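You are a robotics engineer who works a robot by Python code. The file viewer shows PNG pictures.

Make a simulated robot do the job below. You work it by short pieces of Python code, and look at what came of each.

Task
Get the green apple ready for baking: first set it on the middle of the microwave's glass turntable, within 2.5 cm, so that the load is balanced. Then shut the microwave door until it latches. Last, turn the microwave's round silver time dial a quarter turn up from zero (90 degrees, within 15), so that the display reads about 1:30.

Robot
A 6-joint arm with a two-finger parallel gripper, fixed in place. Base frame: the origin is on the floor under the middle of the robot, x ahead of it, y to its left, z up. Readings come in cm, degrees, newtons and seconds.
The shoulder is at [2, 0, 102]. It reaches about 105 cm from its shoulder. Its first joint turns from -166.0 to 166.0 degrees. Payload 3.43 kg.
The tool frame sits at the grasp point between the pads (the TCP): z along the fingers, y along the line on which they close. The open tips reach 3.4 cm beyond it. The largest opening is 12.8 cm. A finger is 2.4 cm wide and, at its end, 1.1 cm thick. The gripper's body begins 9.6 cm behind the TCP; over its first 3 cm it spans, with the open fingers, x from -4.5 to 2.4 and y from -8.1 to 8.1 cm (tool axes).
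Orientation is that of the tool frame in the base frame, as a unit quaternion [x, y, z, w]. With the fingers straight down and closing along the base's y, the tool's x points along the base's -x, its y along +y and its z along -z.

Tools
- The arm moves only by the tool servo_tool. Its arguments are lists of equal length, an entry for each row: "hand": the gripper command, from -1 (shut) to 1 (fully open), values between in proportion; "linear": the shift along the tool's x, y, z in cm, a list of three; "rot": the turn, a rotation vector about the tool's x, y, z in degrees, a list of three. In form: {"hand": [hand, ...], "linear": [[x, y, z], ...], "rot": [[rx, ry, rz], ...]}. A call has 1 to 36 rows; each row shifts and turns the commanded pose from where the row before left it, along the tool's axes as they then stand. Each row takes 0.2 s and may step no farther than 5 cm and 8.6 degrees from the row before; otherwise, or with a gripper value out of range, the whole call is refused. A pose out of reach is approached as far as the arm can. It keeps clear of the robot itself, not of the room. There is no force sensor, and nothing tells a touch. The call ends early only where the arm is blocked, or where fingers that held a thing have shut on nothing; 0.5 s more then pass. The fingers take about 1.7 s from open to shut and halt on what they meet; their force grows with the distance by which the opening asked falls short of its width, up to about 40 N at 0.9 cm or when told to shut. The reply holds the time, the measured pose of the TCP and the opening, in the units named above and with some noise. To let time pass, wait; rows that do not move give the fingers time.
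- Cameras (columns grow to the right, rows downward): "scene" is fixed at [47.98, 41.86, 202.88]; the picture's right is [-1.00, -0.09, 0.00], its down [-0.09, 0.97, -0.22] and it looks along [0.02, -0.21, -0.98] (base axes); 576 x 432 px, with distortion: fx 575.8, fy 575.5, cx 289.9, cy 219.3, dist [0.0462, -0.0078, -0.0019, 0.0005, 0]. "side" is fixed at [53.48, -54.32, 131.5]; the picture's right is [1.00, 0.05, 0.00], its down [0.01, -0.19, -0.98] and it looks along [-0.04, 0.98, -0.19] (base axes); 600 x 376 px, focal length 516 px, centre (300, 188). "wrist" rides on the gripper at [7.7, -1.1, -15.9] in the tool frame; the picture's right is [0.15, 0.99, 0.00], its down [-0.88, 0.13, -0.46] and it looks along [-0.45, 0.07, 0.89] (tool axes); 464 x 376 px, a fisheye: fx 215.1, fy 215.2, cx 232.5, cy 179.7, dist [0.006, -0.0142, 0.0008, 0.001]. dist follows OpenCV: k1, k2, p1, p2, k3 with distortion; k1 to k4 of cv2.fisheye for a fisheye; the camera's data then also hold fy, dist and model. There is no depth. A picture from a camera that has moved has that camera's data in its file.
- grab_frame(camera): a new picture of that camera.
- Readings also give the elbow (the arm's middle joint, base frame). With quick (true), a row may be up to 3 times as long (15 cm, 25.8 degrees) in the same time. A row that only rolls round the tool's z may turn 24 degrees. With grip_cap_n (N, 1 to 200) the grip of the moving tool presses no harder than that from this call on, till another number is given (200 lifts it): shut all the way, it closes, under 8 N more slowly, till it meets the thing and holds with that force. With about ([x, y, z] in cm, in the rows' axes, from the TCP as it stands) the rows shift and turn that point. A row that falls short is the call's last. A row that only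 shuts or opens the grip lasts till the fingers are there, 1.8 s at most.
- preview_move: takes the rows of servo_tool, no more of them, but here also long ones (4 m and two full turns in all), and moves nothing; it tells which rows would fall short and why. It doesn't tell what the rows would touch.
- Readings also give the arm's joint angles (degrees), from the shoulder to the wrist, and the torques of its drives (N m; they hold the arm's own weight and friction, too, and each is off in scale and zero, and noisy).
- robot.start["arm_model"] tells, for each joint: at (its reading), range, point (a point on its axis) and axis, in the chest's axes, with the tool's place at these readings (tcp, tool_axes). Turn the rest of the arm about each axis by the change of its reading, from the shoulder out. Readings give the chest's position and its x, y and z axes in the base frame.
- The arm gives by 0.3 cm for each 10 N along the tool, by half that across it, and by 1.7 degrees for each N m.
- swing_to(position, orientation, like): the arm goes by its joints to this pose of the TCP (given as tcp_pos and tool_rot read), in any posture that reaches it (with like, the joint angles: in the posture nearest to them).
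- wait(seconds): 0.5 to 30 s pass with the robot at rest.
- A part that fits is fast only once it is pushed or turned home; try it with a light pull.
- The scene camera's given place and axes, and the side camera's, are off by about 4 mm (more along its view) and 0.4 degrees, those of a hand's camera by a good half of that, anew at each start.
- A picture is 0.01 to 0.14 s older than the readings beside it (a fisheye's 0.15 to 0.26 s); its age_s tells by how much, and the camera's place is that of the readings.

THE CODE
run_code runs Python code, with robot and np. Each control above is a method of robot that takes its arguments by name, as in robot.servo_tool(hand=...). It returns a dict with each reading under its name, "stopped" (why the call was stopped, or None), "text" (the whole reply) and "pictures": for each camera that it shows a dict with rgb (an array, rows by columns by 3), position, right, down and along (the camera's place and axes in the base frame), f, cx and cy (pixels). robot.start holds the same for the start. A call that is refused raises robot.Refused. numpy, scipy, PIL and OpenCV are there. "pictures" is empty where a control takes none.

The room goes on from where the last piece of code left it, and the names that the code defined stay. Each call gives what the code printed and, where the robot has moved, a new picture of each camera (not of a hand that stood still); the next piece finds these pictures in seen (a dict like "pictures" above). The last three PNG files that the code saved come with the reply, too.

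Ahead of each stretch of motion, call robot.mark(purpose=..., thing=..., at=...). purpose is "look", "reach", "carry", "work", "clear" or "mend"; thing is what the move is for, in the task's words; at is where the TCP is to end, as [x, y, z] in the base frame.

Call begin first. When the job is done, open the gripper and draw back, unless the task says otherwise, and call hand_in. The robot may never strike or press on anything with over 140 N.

Request:
begin()

```text
The code runs in /workdir/runs/start0.
time: 0.0
tcp_pos: [42.88, 17.71, 124.21]
tool_rot: [0.0, 1.0, 0.001, 0.0]
gripper_width: 12.8
joint angles: [-23.3, 1.1, 0.0, 83.6, 0.0, 95.2, 23.3]
joint torques: [-0.77, -11.18, -1.0, -13.84, -0.1, 0.0, -0.06]
elbow: [6.34, 1.86, 141.8]
chest position: [0.02, -0.02, 101.79]
chest axes: [[1.0, 0.0002, -0.0002], [-0.0002, 1.0, 0.0], [0.0002, 0.0, 1.0]]
at 0 s; pictures: scene, wrist, side
```

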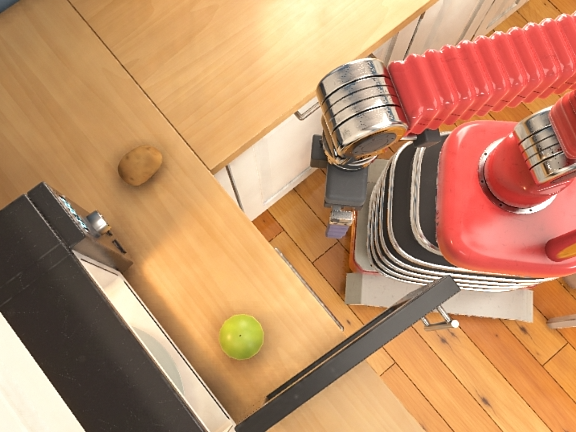

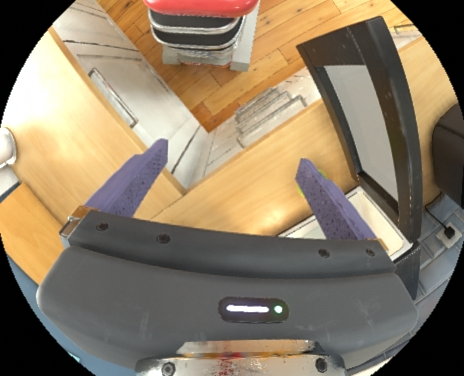

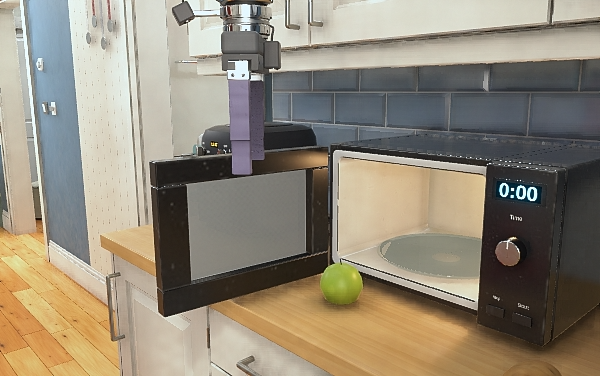

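```python
from PIL import Image
import cv2
s=robot.start
for k,v in s.items():
    if k!='pictures': print(k,v)
for c,p in s['pictures'].items():
    print(c,{k:v for k,v in p.items() if k!='rgb'})
def save(rgb,name,box=None,sc=3):
    im=Image.fromarray(np.asarray(rgb).astype(np.uint8))
    if box: im=im.crop(box)
    im=im.resize((im.width*sc,im.height*sc),Image.BICUBIC); im.save(name)
def avg(cam,n=8):
    fs=[robot.grab_frame(camera=cam)['pictures'][cam] for i in range(n)]
    p=dict(fs[-1]); p['rgb']=np.mean([f['rgb'].astype(float) for f in fs],0); return p
SC=avg('scene');SD=avg('side');WR=avg('wrist')
save(SC['rgb'],'sc.png');save(SD['rgb'],'sd.png');save(WR['rgb'],'wr.png')
```

```text
stopped None
text time: 0.0
tcp_pos: [42.88, 17.71, 124.21]
tool_rot: [0.0, 1.0, 0.001, 0.0]
gripper_width: 12.8
joint angles: [-23.3, 1.1, 0.0, 83.6, 0.0, 95.2, 23.3]
joint torques: [-0.77, -11.18, -1.0, -13.84, -0.1, 0.0, -0.06]
elbow: [6.34, 1.86, 141.8]
chest position: [0.02, -0.02, 101.79]
chest axes: [[1.0, 0.0002, -0.0002], [-0.0002, 1.0, 0.0], [0.0002, 0.0, 1.0]]
time 0.0
tcp_pos [42.88, 17.71, 124.21]
tool_rot [0.0, 1.0, 0.001, 0.0]
gripper_width 12.8
joint angles [-23.3, 1.1, 0.0, 83.6, 0.0, 95.2, 23.3]
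joint torques [-0.77, -11.18, -1.0, -13.84, -0.1, 0.0, -0.06]
elbow [6.34, 1.86, 141.8]
chest position [0.02, -0.02, 101.79]
chest axes [[1.0, 0.0002, -0.0002], [-0.0002, 1.0, 0.0], [0.0002, 0.0, 1.0]]
arm_model {'at': [-23.34, 1.14, 0.0, 83.56, 0.03, 95.22, 23.31], 'range': [[-164.0, 164.0], [-84.0, 118.0], [0.0, 0.0], [2.0, 147.0], [-164.0, 164.0], [-115.0, 115.0], [-172.0, 172.0]], 'point': [[1.98, 0.0, -17.35], [1.98, 0.0, 0.15], [2.19, 0.09, 12.1], [6.38, 1.9, 39.9], [17.78, 6.82, 45.08], [42.75, 17.59, 47.6], [42.76, 17.6, 40.6]], 'axis': [[0.0002, 0.0, -1.0], [-0.3961, 0.9182, -0.0001], [0.0, 0.0, 0.0], [-0.3961, 0.9182, -0.0001], [0.9143, 0.3944, 0.0925], [-0.3962, 0.9182, 0.0004], [0.0013, 0.001, -1.0]], 'slides': [False, False, False, False, False, False, False], 'tcp': [42.78, 17.61, 22.5], 'tool_axes': [[-1.0, -0.0004, -0.0013], [-0.0004, 1.0, 0.001], [0.0013, 0.001, -1.0]]}
scene {'position': array([ 47.98,  41.86, 202.88]), 'right': array([-0.9956, -0.0934,  0.    ]), 'down': array([-0.0912,  0.9722, -0.2157]), 'along': array([ 0.0201, -0.2147, -0.9765]), 'f': 575.8, 'cx': 289.9, 'cy': 219.3, 'fy': 575.5, 'dist': array([ 0.0462, -0.0078, -0.0019,  0.0005,  0.    ]), 'model': 'radial', 'age_s': 0.087}
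wrist {'position': array([ 35.32,  16.53, 140.2 ]), 'right': array([-1.455e-01,  9.893e-01,  7.000e-04]), 'down': array([0.8809, 0.1292, 0.4554]), 'along': array([ 0.4504,  0.0669, -0.8903]), 'f': 215.1, 'cx': 232.5, 'cy': 179.7, 'fy': 215.2, 'dist': array([ 0.006 , -0.0142,  0.0008,  0.001 ]), 'model': 'fisheye', 'age_s': 0.169}
side {'position': array([ 53.48, -54.32, 131.5 ]), 'right': array([0.999 , 0.0451, 0.    ]), 'down': array([ 0.0085, -0.1893, -0.9819]), 'along': array([-0.0443,  0.9809, -0.1895]), 'f': 516.5, 'cx': 300.0, 'cy': 188.0, 'age_s': 0.106}
at 0 s; pictures: sc.png, sd.png, wr.png
```

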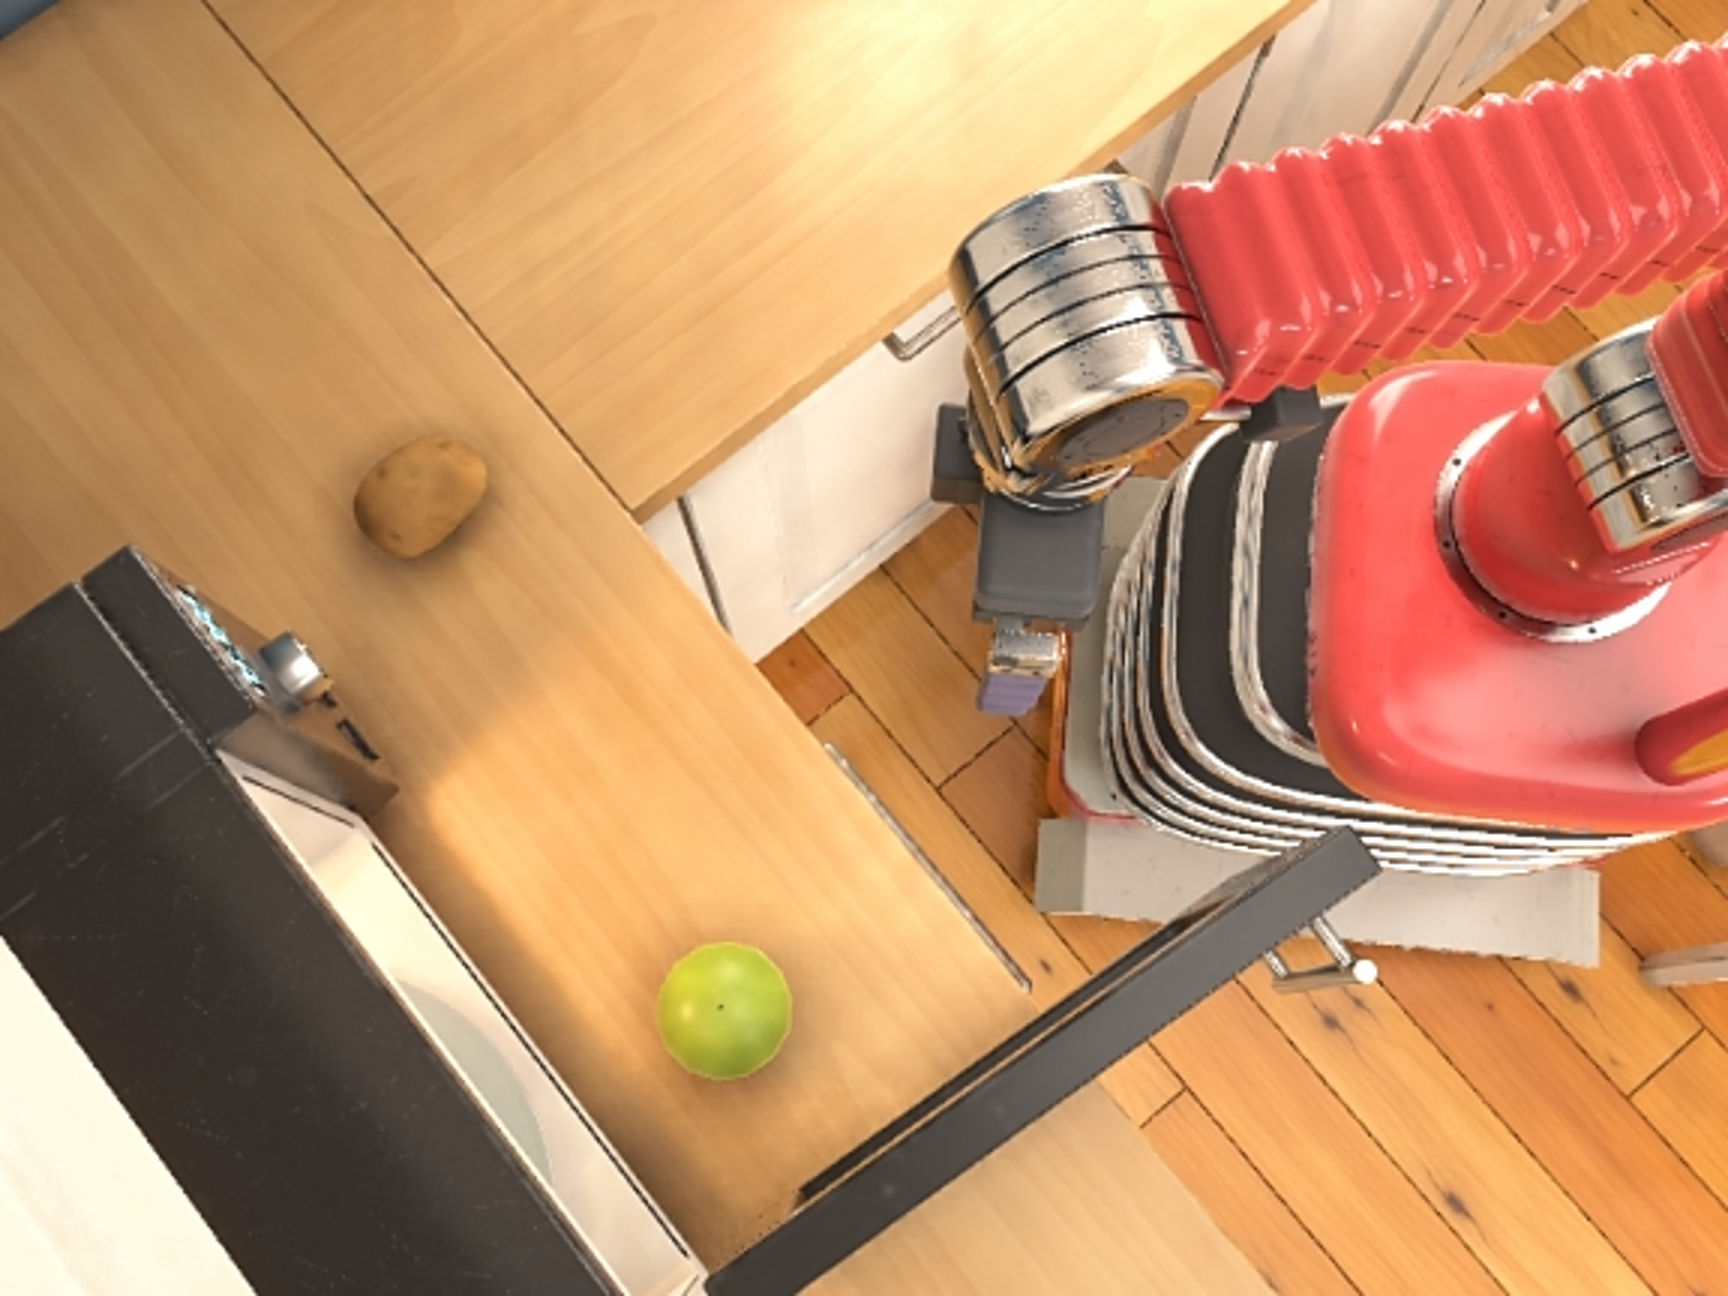

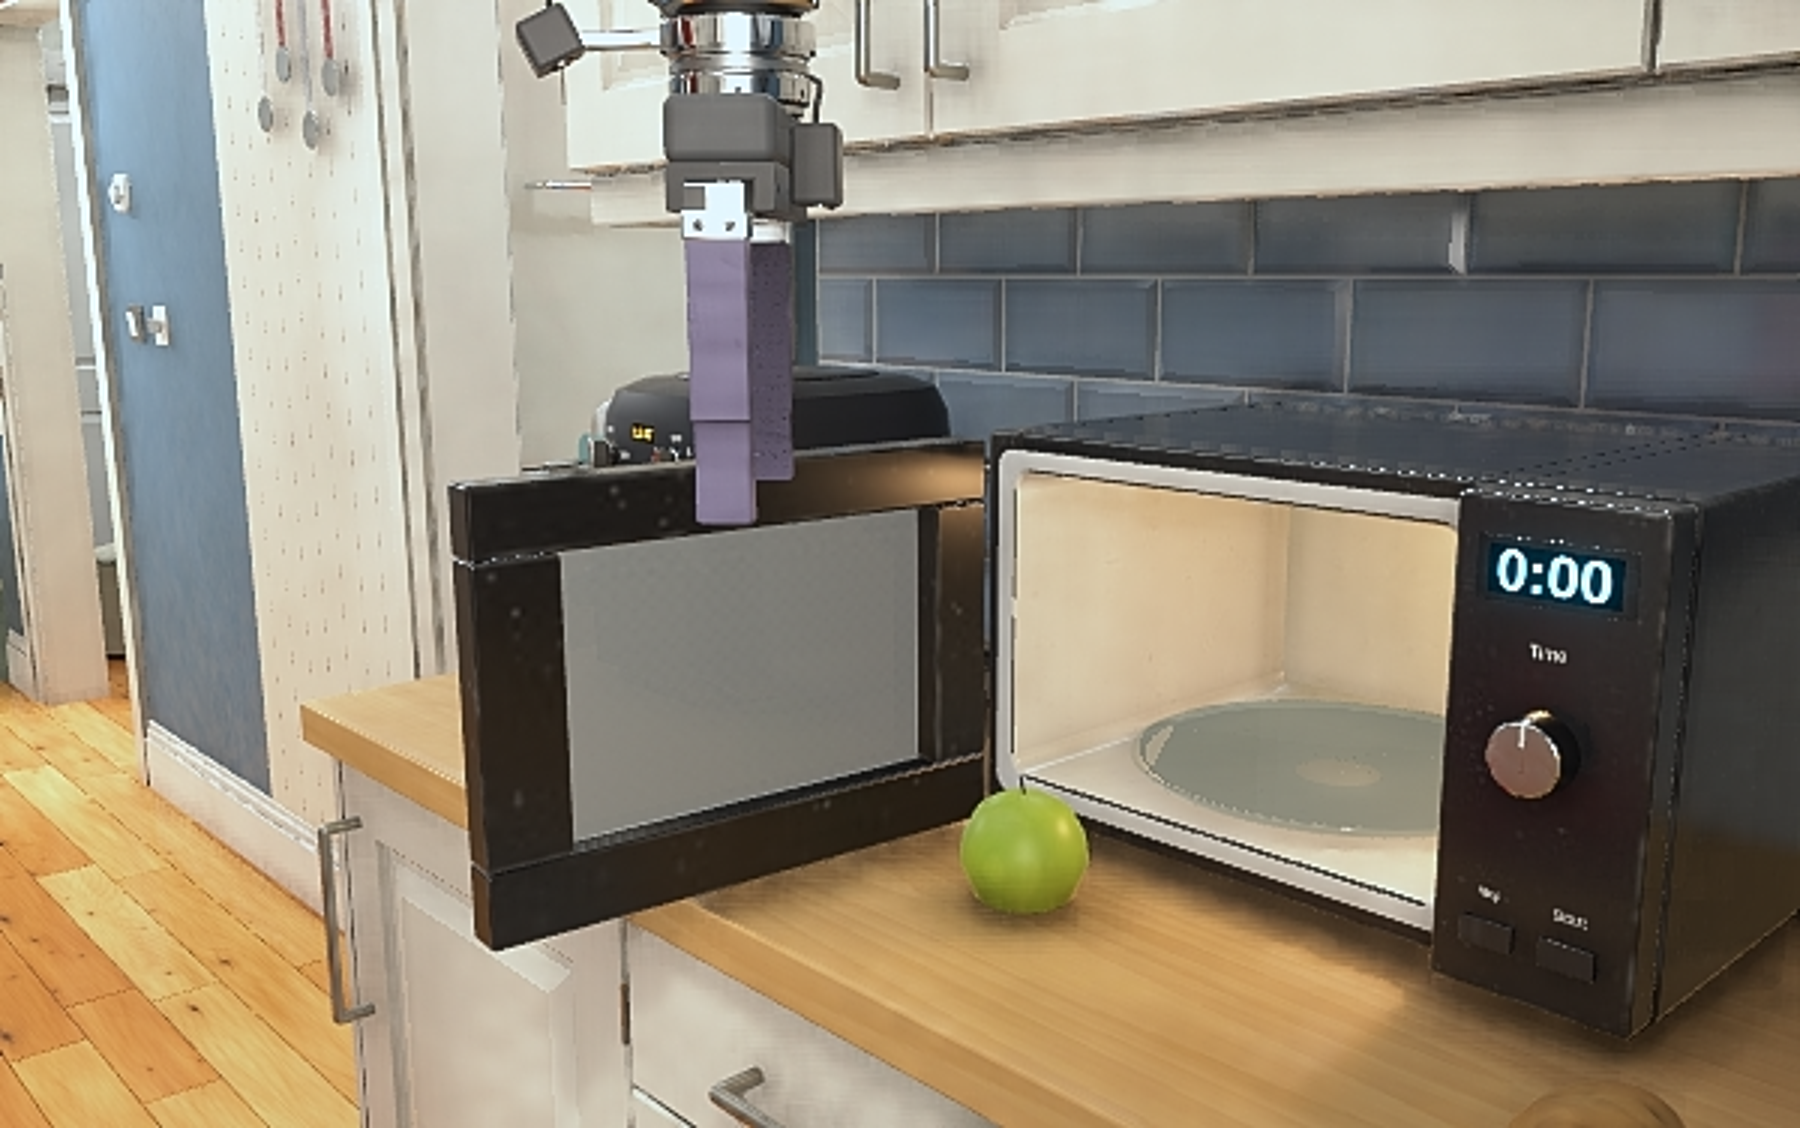

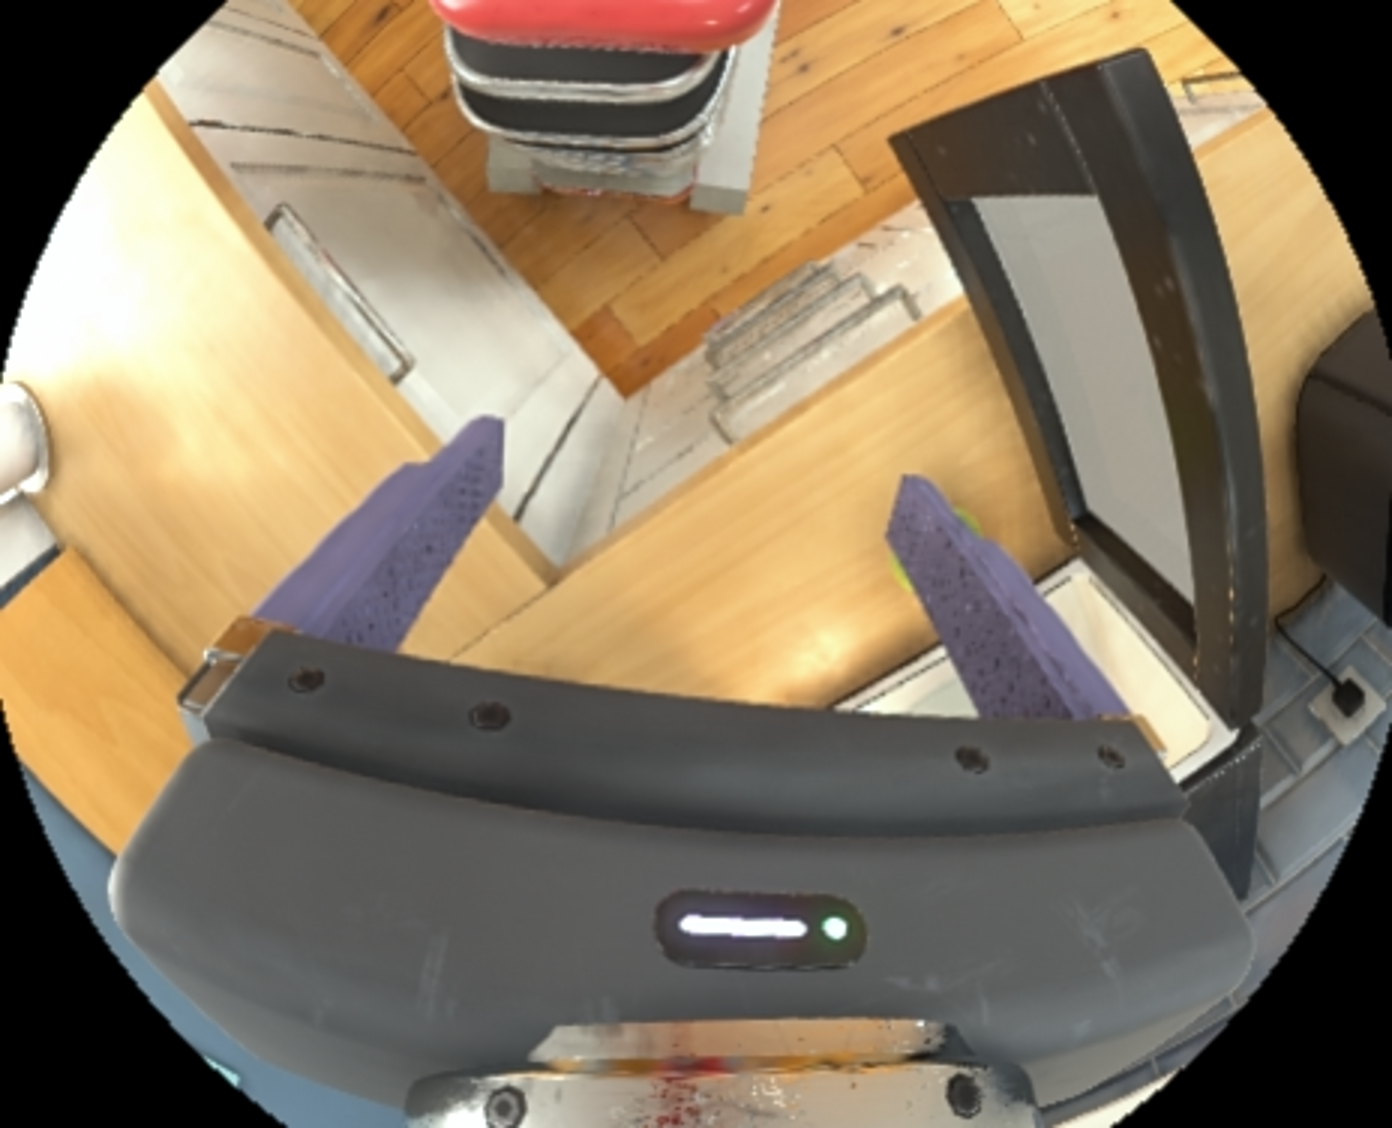

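```python
from scipy.spatial.transform import Rotation as Ro, Slerp
np.set_printoptions(precision=2,suppress=True,linewidth=150)
def KK(p): return np.array([[p['f'],0,p['cx']],[0,p.get('fy',p['f']),p['cy']],[0,0,1.]])
def RR(p): return np.array([p['right'],p['down'],p['along']],float)
def ray(p,uv):
    uv=np.array(uv,float).reshape(1,1,2)
    m=p.get('model')
    if m=='fisheye': n=cv2.fisheye.undistortPoints(uv,KK(p),np.array(p['dist'],float))
    else: n=cv2.undistortPoints(uv,KK(p),np.array(p.get('dist',np.zeros(5)),float))
    d=RR(p).T@np.array([*n.ravel(),1]); return np.array(p['position'],float),d/np.linalg.norm(d)
def proj(p,X):
    X=np.array(X,float).reshape(-1,3); Xc=(X-p['position'])@RR(p).T
    if p.get('model')=='fisheye': uv,_=cv2.fisheye.projectPoints(Xc.reshape(-1,1,3),np.zeros(3),np.zeros(3),KK(p),np.array(p['dist'],float))
    else: uv,_=cv2.projectPoints(Xc,np.zeros(3),np.zeros(3),KK(p),np.array(p.get('dist',np.zeros(5)),float))
    return uv.reshape(-1,2)
def tri(*obs):
    A=np.zeros((3,3));b=np.zeros(3);rs=[ray(p,uv) for p,uv in obs]
    for o,d in rs:
        M=np.eye(3)-np.outer(d,d);A+=M;b+=M@o
    X=np.linalg.solve(A,b)
    return X,np.array([np.linalg.norm(np.cross(X-o,d)) for o,d in rs])
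def onz(p,uv,z):
    o,d=ray(p,uv);return o+d*(z-o[2])/d[2]
def onplane(p,uv,P,n):
    o,d=ray(p,uv);return o+d*((P-o)@n)/(d@n)
def q(u,v,sc=3,o=(0,0)): return (u/sc-.5+o[0],v/sc-.5+o[1])
print('apple',tri((SC,q(725,1010)),(SD,q(1025,850))))
print('stem',tri((SC,q(721,1006)),(SD,q(1023,778))))
print('door top inner',tri((SC,q(1346,826)),(SD,q(466,487)),(WR,q(1100,60))))
print('door top outer',tri((SC,q(1381,870)),(SD,q(448,485)),(WR,q(1146,48))))
print('door bot inner',tri((SD,q(493,951)),(WR,q(889,138))))
print('panel top right front',tri((SC,q(130,545)),(SD,q(1672,510))))
print('panel top left front',tri((SC,q(258,710)),(SD,q(1462,492))))
print('panel bot left front',tri((SC,q(399,789)),(SD,q(1432,972))))
print('dial face',tri((SC,q(313,667)),(SD,q(1522,760))))
print('cav bot left',tri((SC,q(692,1258)),(SD,q(1018,775))))
print('finger', proj(SD,[[42.88,17.71-6.4-.5,124.21-3.4],[42.88,17.71+6.4,124.21-3.4]])*3+1.5)
save(SD['rgb'],'a.png',(310,130,600,360),6)
save(SC['rgb'],'b.png',(0,160,280,432),6)
```

```text
apple (array([57.14, 40.84, 94.44]), array([0.04, 0.04]))
stem (array([56.96, 40.68, 99.37]), array([0.01, 0.01]))
door top inner (array([ 25.65,  29.35, 119.46]), array([0.51, 0.09, 0.47]))
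door top outer (array([ 23.96,  31.37, 119.33]), array([0.42, 0.04, 0.38]))
door bot inner (array([25.56, 29.02, 92.29]), array([0.29, 0.29]))
panel top right front (array([ 87.04,  21.19, 119.86]), array([0.24, 0.24]))
panel top left front (array([ 79.45,  28.83, 119.62]), array([0.2, 0.2]))
panel bot left front (array([79.78, 28.88, 92.2 ]), array([0.06, 0.06]))
dial face (array([ 81.86,  23.98, 106.31]), array([0.27, 0.27]))
cav bot left (array([57.27, 55.32, 94.66]), array([0.13, 0.13]))
finger [[722.88 520.62]
 [763.92 478.88]]
at 0 s; pictures: a.png, b.png
```

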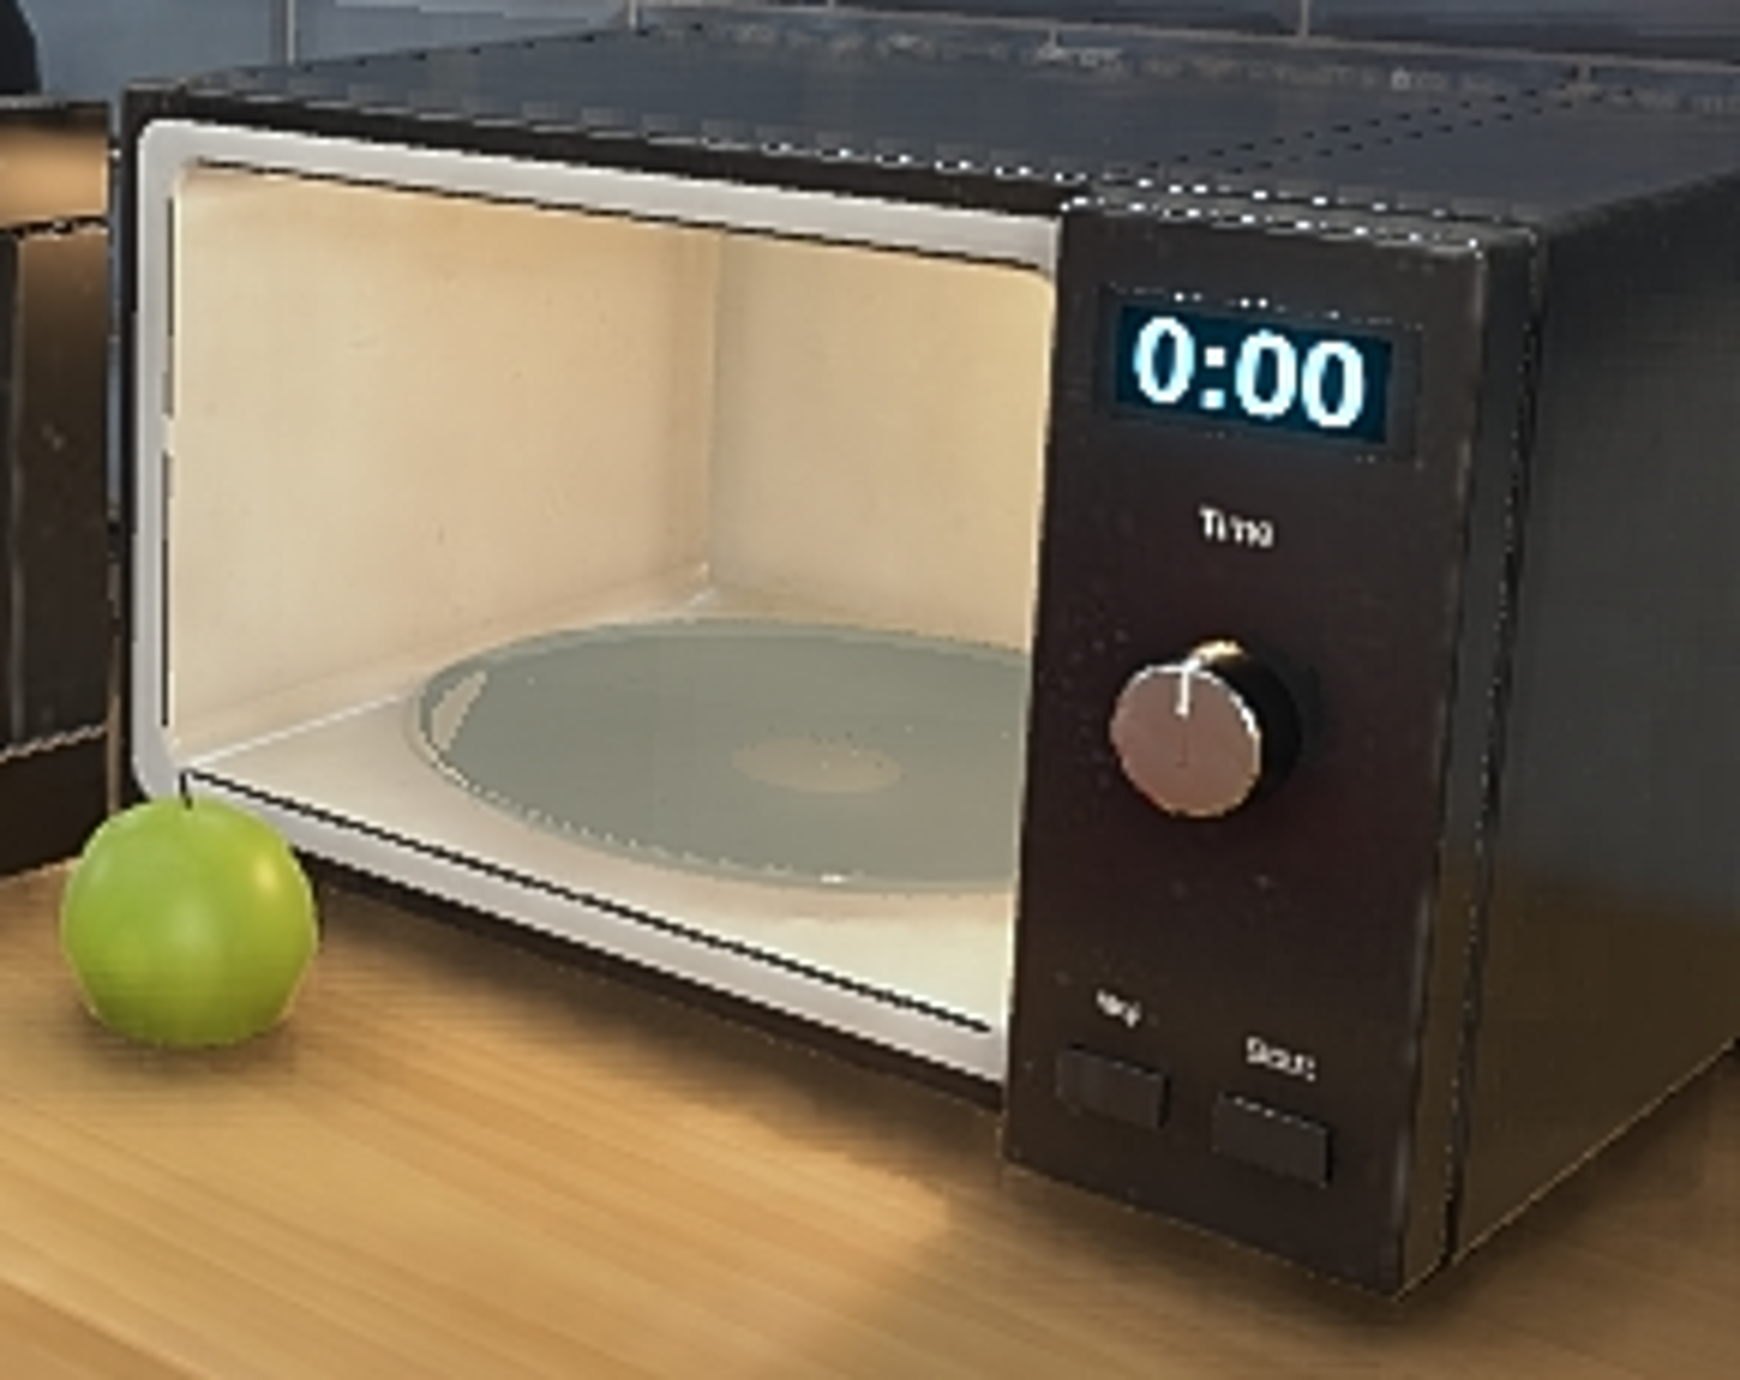

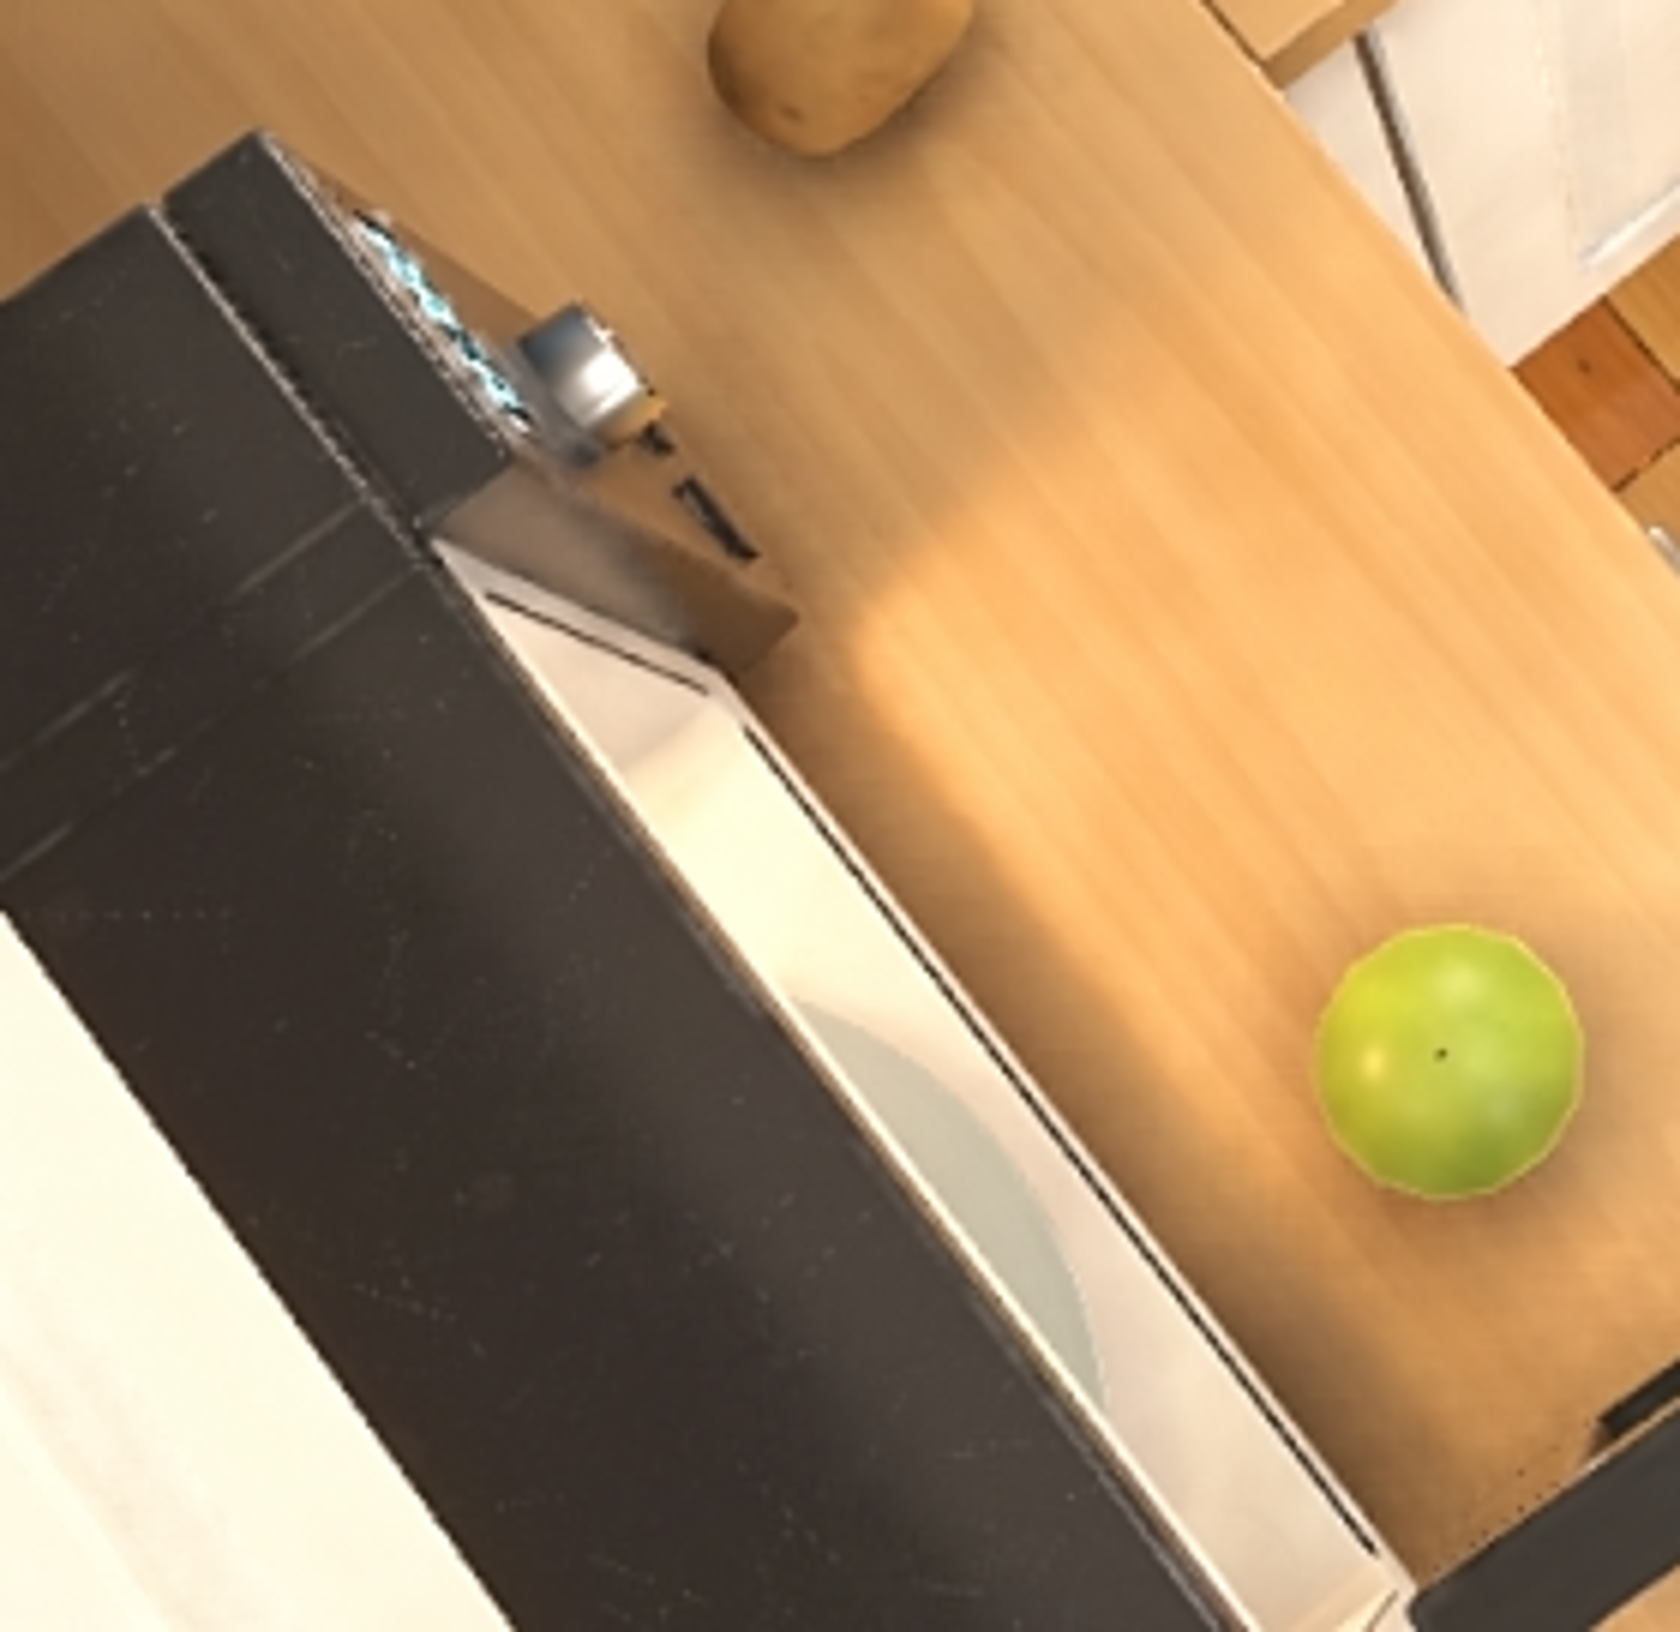

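```python
from scipy.optimize import least_squares
qa=lambda u,v:q(u,v,6,(310,130)); qb=lambda u,v:q(u,v,6,(0,160))
rimS=[(420,712),(440,675),(500,645),(600,625),(720,618),(850,625),(950,638),(1025,653),(440,757),(520,812),(620,848),(730,870),(830,880),(930,884),(1005,882)]
rimC=[(795,1000),(880,1035),(960,1095),(1030,1180),(1075,1270),(1102,1370)]
def res(x):
    r=[]
    for uv in rimS: r.append((np.linalg.norm(onz(SD,qa(*uv),x[2])[:2]-x[:2])-x[3])*.5)
    for uv in rimC: r.append(np.linalg.norm(onz(SC,qb(*uv),x[2])[:2]-x[:2])-x[3])
    return r
f=least_squares(res,[80,55,96,14]);print(f.x,f.fun)
for z in (94.6,95,95.5,96): print('hub',onz(SD,qa(817,767),z))
# front edges
a=onz(SC,qb(746,727),94.66);b=onz(SC,qb(1376,1553),94.66);print(a,b,np.degrees(np.arctan2(*(b-a)[[1,0]])))
a=onz(SD,qa(990,1028),94.66);b=onz(SD,qa(187,772),94.66);print(a,b,np.degrees(np.arctan2(*(b-a)[[1,0]])))
a=onz(SC,qb(153,205),119.6);b=onz(SC,qb(1235,1630),119.6);print(a,b,np.degrees(np.arctan2(*(b-a)[[1,0]])))
print('door',[onz(SC,q(*u),119.5) for u in [(1346,826),(1381,870),(706,1283),(790,1295)]])
print('handle',tri((SC,q(1364,971)),(SD,q(500,560))), onz(SC,q(1364,971),115))
print('potato',onz(SC,q(421,496),93))
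print('counter corner',tri((SC,q(633,513)),(WR,q(549,587))))
print('apple r',133/6/575.8*108.8, 127/6/516.5*100.2, 125/6/516.5*100.2)
```

```text
[80.77 55.41 96.32 15.25] [-0.3  -0.17 -0.02  0.09  0.16  0.06 -0.   -0.08 -0.28 -0.02  0.17  0.16  0.06 -0.02 -0.08 -0.22 -0.02  0.06  0.1   0.1   0.1 ]
hub [80.88 56.87 94.6 ]
hub [80.58 55.67 95.  ]
hub [80.21 54.16 95.5 ]
hub [79.84 52.65 96.  ]
[80.09 32.72 94.66] [57.65 55.26 94.66] 134.87817973888642
[80.39 32.74 94.66] [57.53 55.07 94.66] 135.67622167604708
[ 89.15  23.38 119.6 ] [ 58.41  54.11 119.6 ] 135.01419634799953
door [array([ 26.14,  29.6 , 119.5 ]), array([ 24.41,  31.56, 119.5 ]), array([ 54.48,  53.25, 119.5 ]), array([ 50.61,  53.4 , 119.5 ])]
handle (array([ 24.4 ,  36.26, 114.3 ]), array([0.76, 0.76])) [ 23.84  36.12 115.  ]
potato [80.99  9.46 93.  ]
counter corner (array([67.65,  7.68, 89.41]), array([0.53, 0.53]))
apple r 4.188491374319787 4.106292352371733 4.04162633107454
at 0 s; pictures: none, as the robot has not moved
```

```python
c45=np.sqrt(.5); N=np.array([c45,c45,0]); L=np.array([-c45,c45,0]); Z=np.array([0,0,1.])
MW=np.array([N,L,Z])
W=lambda u,v,z:u*N+v*L+z*Z
U=lambda X:np.asarray(X)@MW.T
for z in (90,90.5,91,91.5):
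    print(z,[U(onz(SC,q(*u),z))[:2] for u in [(755,660),(1140,1130)]],[U(onz(SD,q(*u),z))[:2] for u in [(301,706),(660,908),(1085,1127)]])
print('cav top',[U(onplane(SD,qa(*u),W(79.8,0,0),N)) for u in [(190,163),(1040,272),(178,400)]])
print('cav back',U(onz(SD,qa(712,594),94.66)))
AM=s['arm_model']; CH=np.array(s['chest position'])
def fk(j,full=False):
    R=np.eye(3);t=np.zeros(3);pts=[]
    for i in range(7):
        ax=np.array(AM['axis'][i]);p=np.array(AM['point'][i])
        pts.append(R@p+t+CH)
        if np.linalg.norm(ax)<.5: continue
        Ri=Ro.from_rotvec(ax/np.linalg.norm(ax)*np.radians(j[i]-AM['at'][i])).as_matrix()
        t=t+R@(p-Ri@p);R=R@Ri
    P=R@np.array(AM['tcp'])+t+CH; Rt=R@np.array(AM['tool_axes']).T
    return (P,Rt,np.array(pts)) if full else (P,Rt)
idx=[0,1,3,4,5,6]
def ik(P,R,j0):
    def r(x):
        j=np.zeros(7);j[idx]=x;p,Rt=fk(j)
        return np.r_[p-P,Ro.from_matrix(Rt@R.T).as_rotvec()*30]
    f=least_squares(r,np.array(j0,float)[idx]);j=np.zeros(7);j[idx]=f.x;return j,np.linalg.norm(f.fun)
def ori(yaw,tilt,roll=0):
    # yaw from the microwave's inward normal, tilt below horizontal, roll about tool z
    a=np.radians(45+yaw);t=np.radians(tilt)
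    z=np.array([np.cos(a)*np.cos(t),np.sin(a)*np.cos(t),-np.sin(t)]);y=np.array([-np.sin(a),np.cos(a),0])
    return np.c_[np.cross(y,z),y,z]@Ro.from_euler('z',roll,degrees=True).as_matrix()
AP=np.array([57.14,40.84,94.5]); TT=np.array([80.7,55.5,95.9]); print(U(AP),U(TT))
for yaw in (0,-8):
  Rg=ori(yaw,26); j=[-30,30,0,110,0,-30,0]
  for P in [AP-11*Rg[:,2],AP,AP+[0,0,8],W(78,-17,102),W(85,-17.8,102),W(90,-17.8,102),W(96.3,-17.8,101.5),W(96.3,-17.8,99.8)]:
    j,e=ik(P,Rg,j);print(yaw,U(P),j,round(e,3))
```

```text
90 [array([ 53.63, -28.45]), array([53.97, 10.64])] [array([53.72, 68.84]), array([52.38,  5.35]), array([ 52.94, -30.99])]
90.5 [array([ 53.68, -28.34]), array([54.01, 10.57])] [array([53.07, 67.09]), array([51.74,  4.37]), array([ 52.29, -31.54])]
91 [array([ 53.72, -28.23]), array([54.05, 10.5 ])] [array([52.42, 65.35]), array([51.1 ,  3.39]), array([ 51.65, -32.08])]
91.5 [array([ 53.77, -28.13]), array([54.1 , 10.44])] [array([51.76, 63.6 ]), array([50.47,  2.4 ]), array([ 51.  , -32.63])]
cav top [array([ 79.8 ,  -1.26, 117.17]), array([ 79.8 , -33.75, 117.23]), array([ 79.8 ,  -0.85, 108.49])]
cav back [114.9   -0.67  94.66]
[ 69.28 -11.53  94.5 ] [ 96.31 -17.82  95.9 ]
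0 [ 59.4  -11.53  99.32] [-29.11   9.06   0.   135.36 -28.78 -30.73  18.16] 0.0
0 [ 69.28 -11.53  94.5 ] [-32.46  24.96   0.   120.64 -22.3  -30.97  13.8 ] 0.0
0 [ 69.28 -11.53 102.5 ] [-32.46  16.51   0.   118.38 -32.34 -21.41  24.94] 0.0
0 [ 78. -17. 102.] [-28.94  28.39   0.   100.48 -51.09 -18.64  42.38] 0.0
0 [ 85.  -17.8 102. ] [-30.    37.11   0.    85.54 -66.88 -14.65  59.49] 0.0
0 [ 90.  -17.8 102. ] [-31.09  43.93   0.    73.37 -87.2  -12.5   80.93] 0.0
0 [ 96.3 -17.8 101.5] [ -32.26   54.81    0.     53.97 -123.82  -13.81  118.94] 0.0
0 [ 96.3 -17.8  99.8] [ -32.26   55.67    0.     54.83 -117.6   -12.93  112.55] 0.0
-8 [ 59.49 -10.15  99.32] [-36.14   8.3    0.   136.4   -1.62 -28.7    1.04] 0.0
-8 [ 69.28 -11.53  94.5 ] [-36.33  24.61   0.   121.26  -1.22 -29.87   0.76] 0.0
-8 [ 69.28 -11.53 102.5 ] [-36.33  16.09   0.   119.    -1.87 -19.08   1.47] 0.0
-8 [ 78. -17. 102.] [-32.11  27.71   0.   101.62 -18.58 -13.93  15.91] 0.0
-8 [ 85.  -17.8 102. ] [-32.82  36.42   0.    86.75 -27.95  -8.03  25.88] 0.0
-8 [ 90.  -17.8 102. ] [-33.72  43.22   0.    74.64 -58.29  -3.47  56.8 ] 0.0
-8 [ 96.3 -17.8 101.5] [ -34.68   53.97    0.     55.55 -162.06   -6.83  161.16] 0.0
-8 [ 96.3 -17.8  99.8] [ -34.68   54.85    0.     56.38 -156.29   -5.22  155.36] 0.0
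at 0 s; pictures: none, as the robot has not moved
```

```python
Rg=ori(4,26); PG=AP-11*Rg[:,2]+[0,0,1.0]
j1,e=ik(PG,Rg,[-29,9,0,135,-28,-30,18]);print(j1,e)
j0=np.array(s['joint angles'])
hp=np.array([[0,7.5,3.4],[0,-7.5,3.4],[10,-1,-16.6],[9,-1,-14.2]])
for t in np.linspace(0,1,11):
    P,R=fk(j0+(j1-j0)*t);print(round(t,1),U(P),*U(P+hp@R.T))
j=j1
for P in [AP,AP+[0,0,8],W(78,-17,102),W(85,-17.8,102),W(90,-17.8,102),W(96.3,-17.8,101.5),W(96.3,-17.8,99.8)]:
    j,e=ik(P,Rg,j);print(U(P),j,round(e,3))
```

```text
[-25.83   8.66   0.   133.79 -42.35 -31.67  27.18] 3.7815916518588286e-14
0.0 [ 42.67 -17.86 124.29] [ 47.98 -12.56 120.9 ] [ 37.37 -23.17 120.89] [ 34.86 -11.48 140.87] [ 35.57 -12.19 138.48]
0.1 [ 45.9  -20.9  120.46] [ 51.49 -15.97 116.95] [ 40.9  -26.59 117.23] [ 36.72 -12.76 135.49] [ 37.64 -13.72 133.26]
0.2 [ 48.84 -23.56 117.06] [ 54.61 -18.87 113.52] [ 44.26 -29.72 114.07] [ 38.21 -14.13 130.28] [ 39.33 -15.3  128.25]
0.3 [ 51.55 -25.6  114.07] [ 57.39 -20.98 110.56] [ 47.54 -32.26 111.37] [ 39.37 -15.49 125.3 ] [ 40.72 -16.8  123.5 ]
0.4 [ 54.06 -26.8  111.44] [ 59.87 -22.08 108.02] [ 50.78 -33.96 109.04] [ 40.25 -16.7  120.59] [ 41.84 -18.06 119.05]
0.5 [ 56.34 -27.01 109.08] [ 62.   -22.01 105.8 ] [ 53.94 -34.6  106.99] [ 40.9  -17.64 116.19] [ 42.74 -18.95 114.9 ]
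0.6 [ 58.28 -26.1  106.92] [ 63.65 -20.68 103.83] [ 56.91 -34.02 105.1 ] [ 41.34 -18.18 112.08] [ 43.42 -19.33 111.04]
0.7 [ 59.74 -24.07 104.92] [ 64.66 -18.1  102.09] [ 59.53 -32.14 103.32] [ 41.55 -18.2  108.26] [ 43.84 -19.11 107.45]
0.8 [ 60.53 -20.96 103.1 ] [ 64.83 -14.39 100.61] [ 61.57 -28.99 101.63] [ 41.48 -17.63 104.72] [ 43.95 -18.22 104.14]
0.9 [ 60.47 -16.93 101.52] [63.96 -9.76 99.47] [ 62.79 -24.7  100.09] [ 41.07 -16.41 101.49] [ 43.64 -16.63 101.12]
1.0 [ 59.42 -12.22 100.32] [61.94 -4.52 98.83] [ 62.99 -19.48  98.83] [ 40.23 -14.56  98.61] [ 42.82 -14.38  98.46]
[ 69.28 -11.53  94.5 ] [-30.59  25.37   0.   119.9  -32.18 -32.2   19.73] 0.0
[ 69.28 -11.53 102.5 ] [-30.59  16.99   0.   117.65 -44.65 -23.82  33.8 ] 0.0
[ 78. -17. 102.] [-27.43  29.     0.    99.47 -61.87 -22.01  50.2 ] 0.0
[ 85.  -17.8 102. ] [-28.65  37.75   0.    84.42 -76.06 -18.79  66.07] 0.0
[ 90.  -17.8 102. ] [-29.83  44.61   0.    72.14 -91.83 -17.18  83.25] 0.0
[ 96.3 -17.8 101.5] [ -31.09   55.68    0.     52.32 -118.9   -18.41  112.12] 0.0
[ 96.3 -17.8  99.8] [ -31.09   56.52    0.     53.21 -114.15  -17.64  107.13] 0.0
at 0 s; pictures: none, as the robot has not moved
```

```python
robot.mark(purpose="reach",thing="green apple",at=AP.tolist())
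r=robot.swing_to(position=PG.tolist(),orientation=Ro.from_matrix(Rg).as_quat().tolist(),like=j1.tolist())
print(r['text'])
W1=avg('wrist');S1=avg('side');C1=avg('scene')
def draw(p,name,pts=(),box=None,sc=3):
    im=Image.fromarray(p['rgb'].astype(np.uint8))
    if box: im=im.crop(box)
    a=np.array(im.resize((im.width*sc,im.height*sc),Image.BICUBIC))
    o=np.array(box[:2]) if box else 0
    if len(pts):
        for uv in proj(p,pts):
            c=((uv-o+.5)*sc)
            if np.all(np.abs(c)<1e4): cv2.circle(a,tuple(int(x) for x in c),3,(255,0,0),-1)
    Image.fromarray(a).save(name)
circ=np.array([[80.77+15.25*np.cos(a),55.41+15.25*np.sin(a),96.32] for a in np.linspace(0,6.28,30)])
draw(W1,'wr.png',np.r_[[AP,TT],circ]);draw(S1,'sd.png',[r['tcp_pos']]);draw(C1,'sc.png',[r['tcp_pos']])
```

```text
time: 5.1
tcp_pos: [50.7, 33.41, 100.32]
tool_rot: [-0.35, 0.772, 0.219, 0.484]
gripper_width: 12.8
joint angles: [-25.9, 8.5, 0.0, 133.9, -41.7, -31.5, 26.8]
joint torques: [-1.16, -13.08, -0.55, -11.77, 0.18, -0.91, 0.03]
elbow: [11.16, 4.38, 141.0]
chest position: [0.02, -0.02, 101.79]
chest axes: [[1.0, 0.0001, -0.0002], [-0.0001, 1.0, 0.0], [0.0002, 0.0, 1.0]]
at 5 s; pictures: scene, wrist, side, wr.png, sd.png, sc.png
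```

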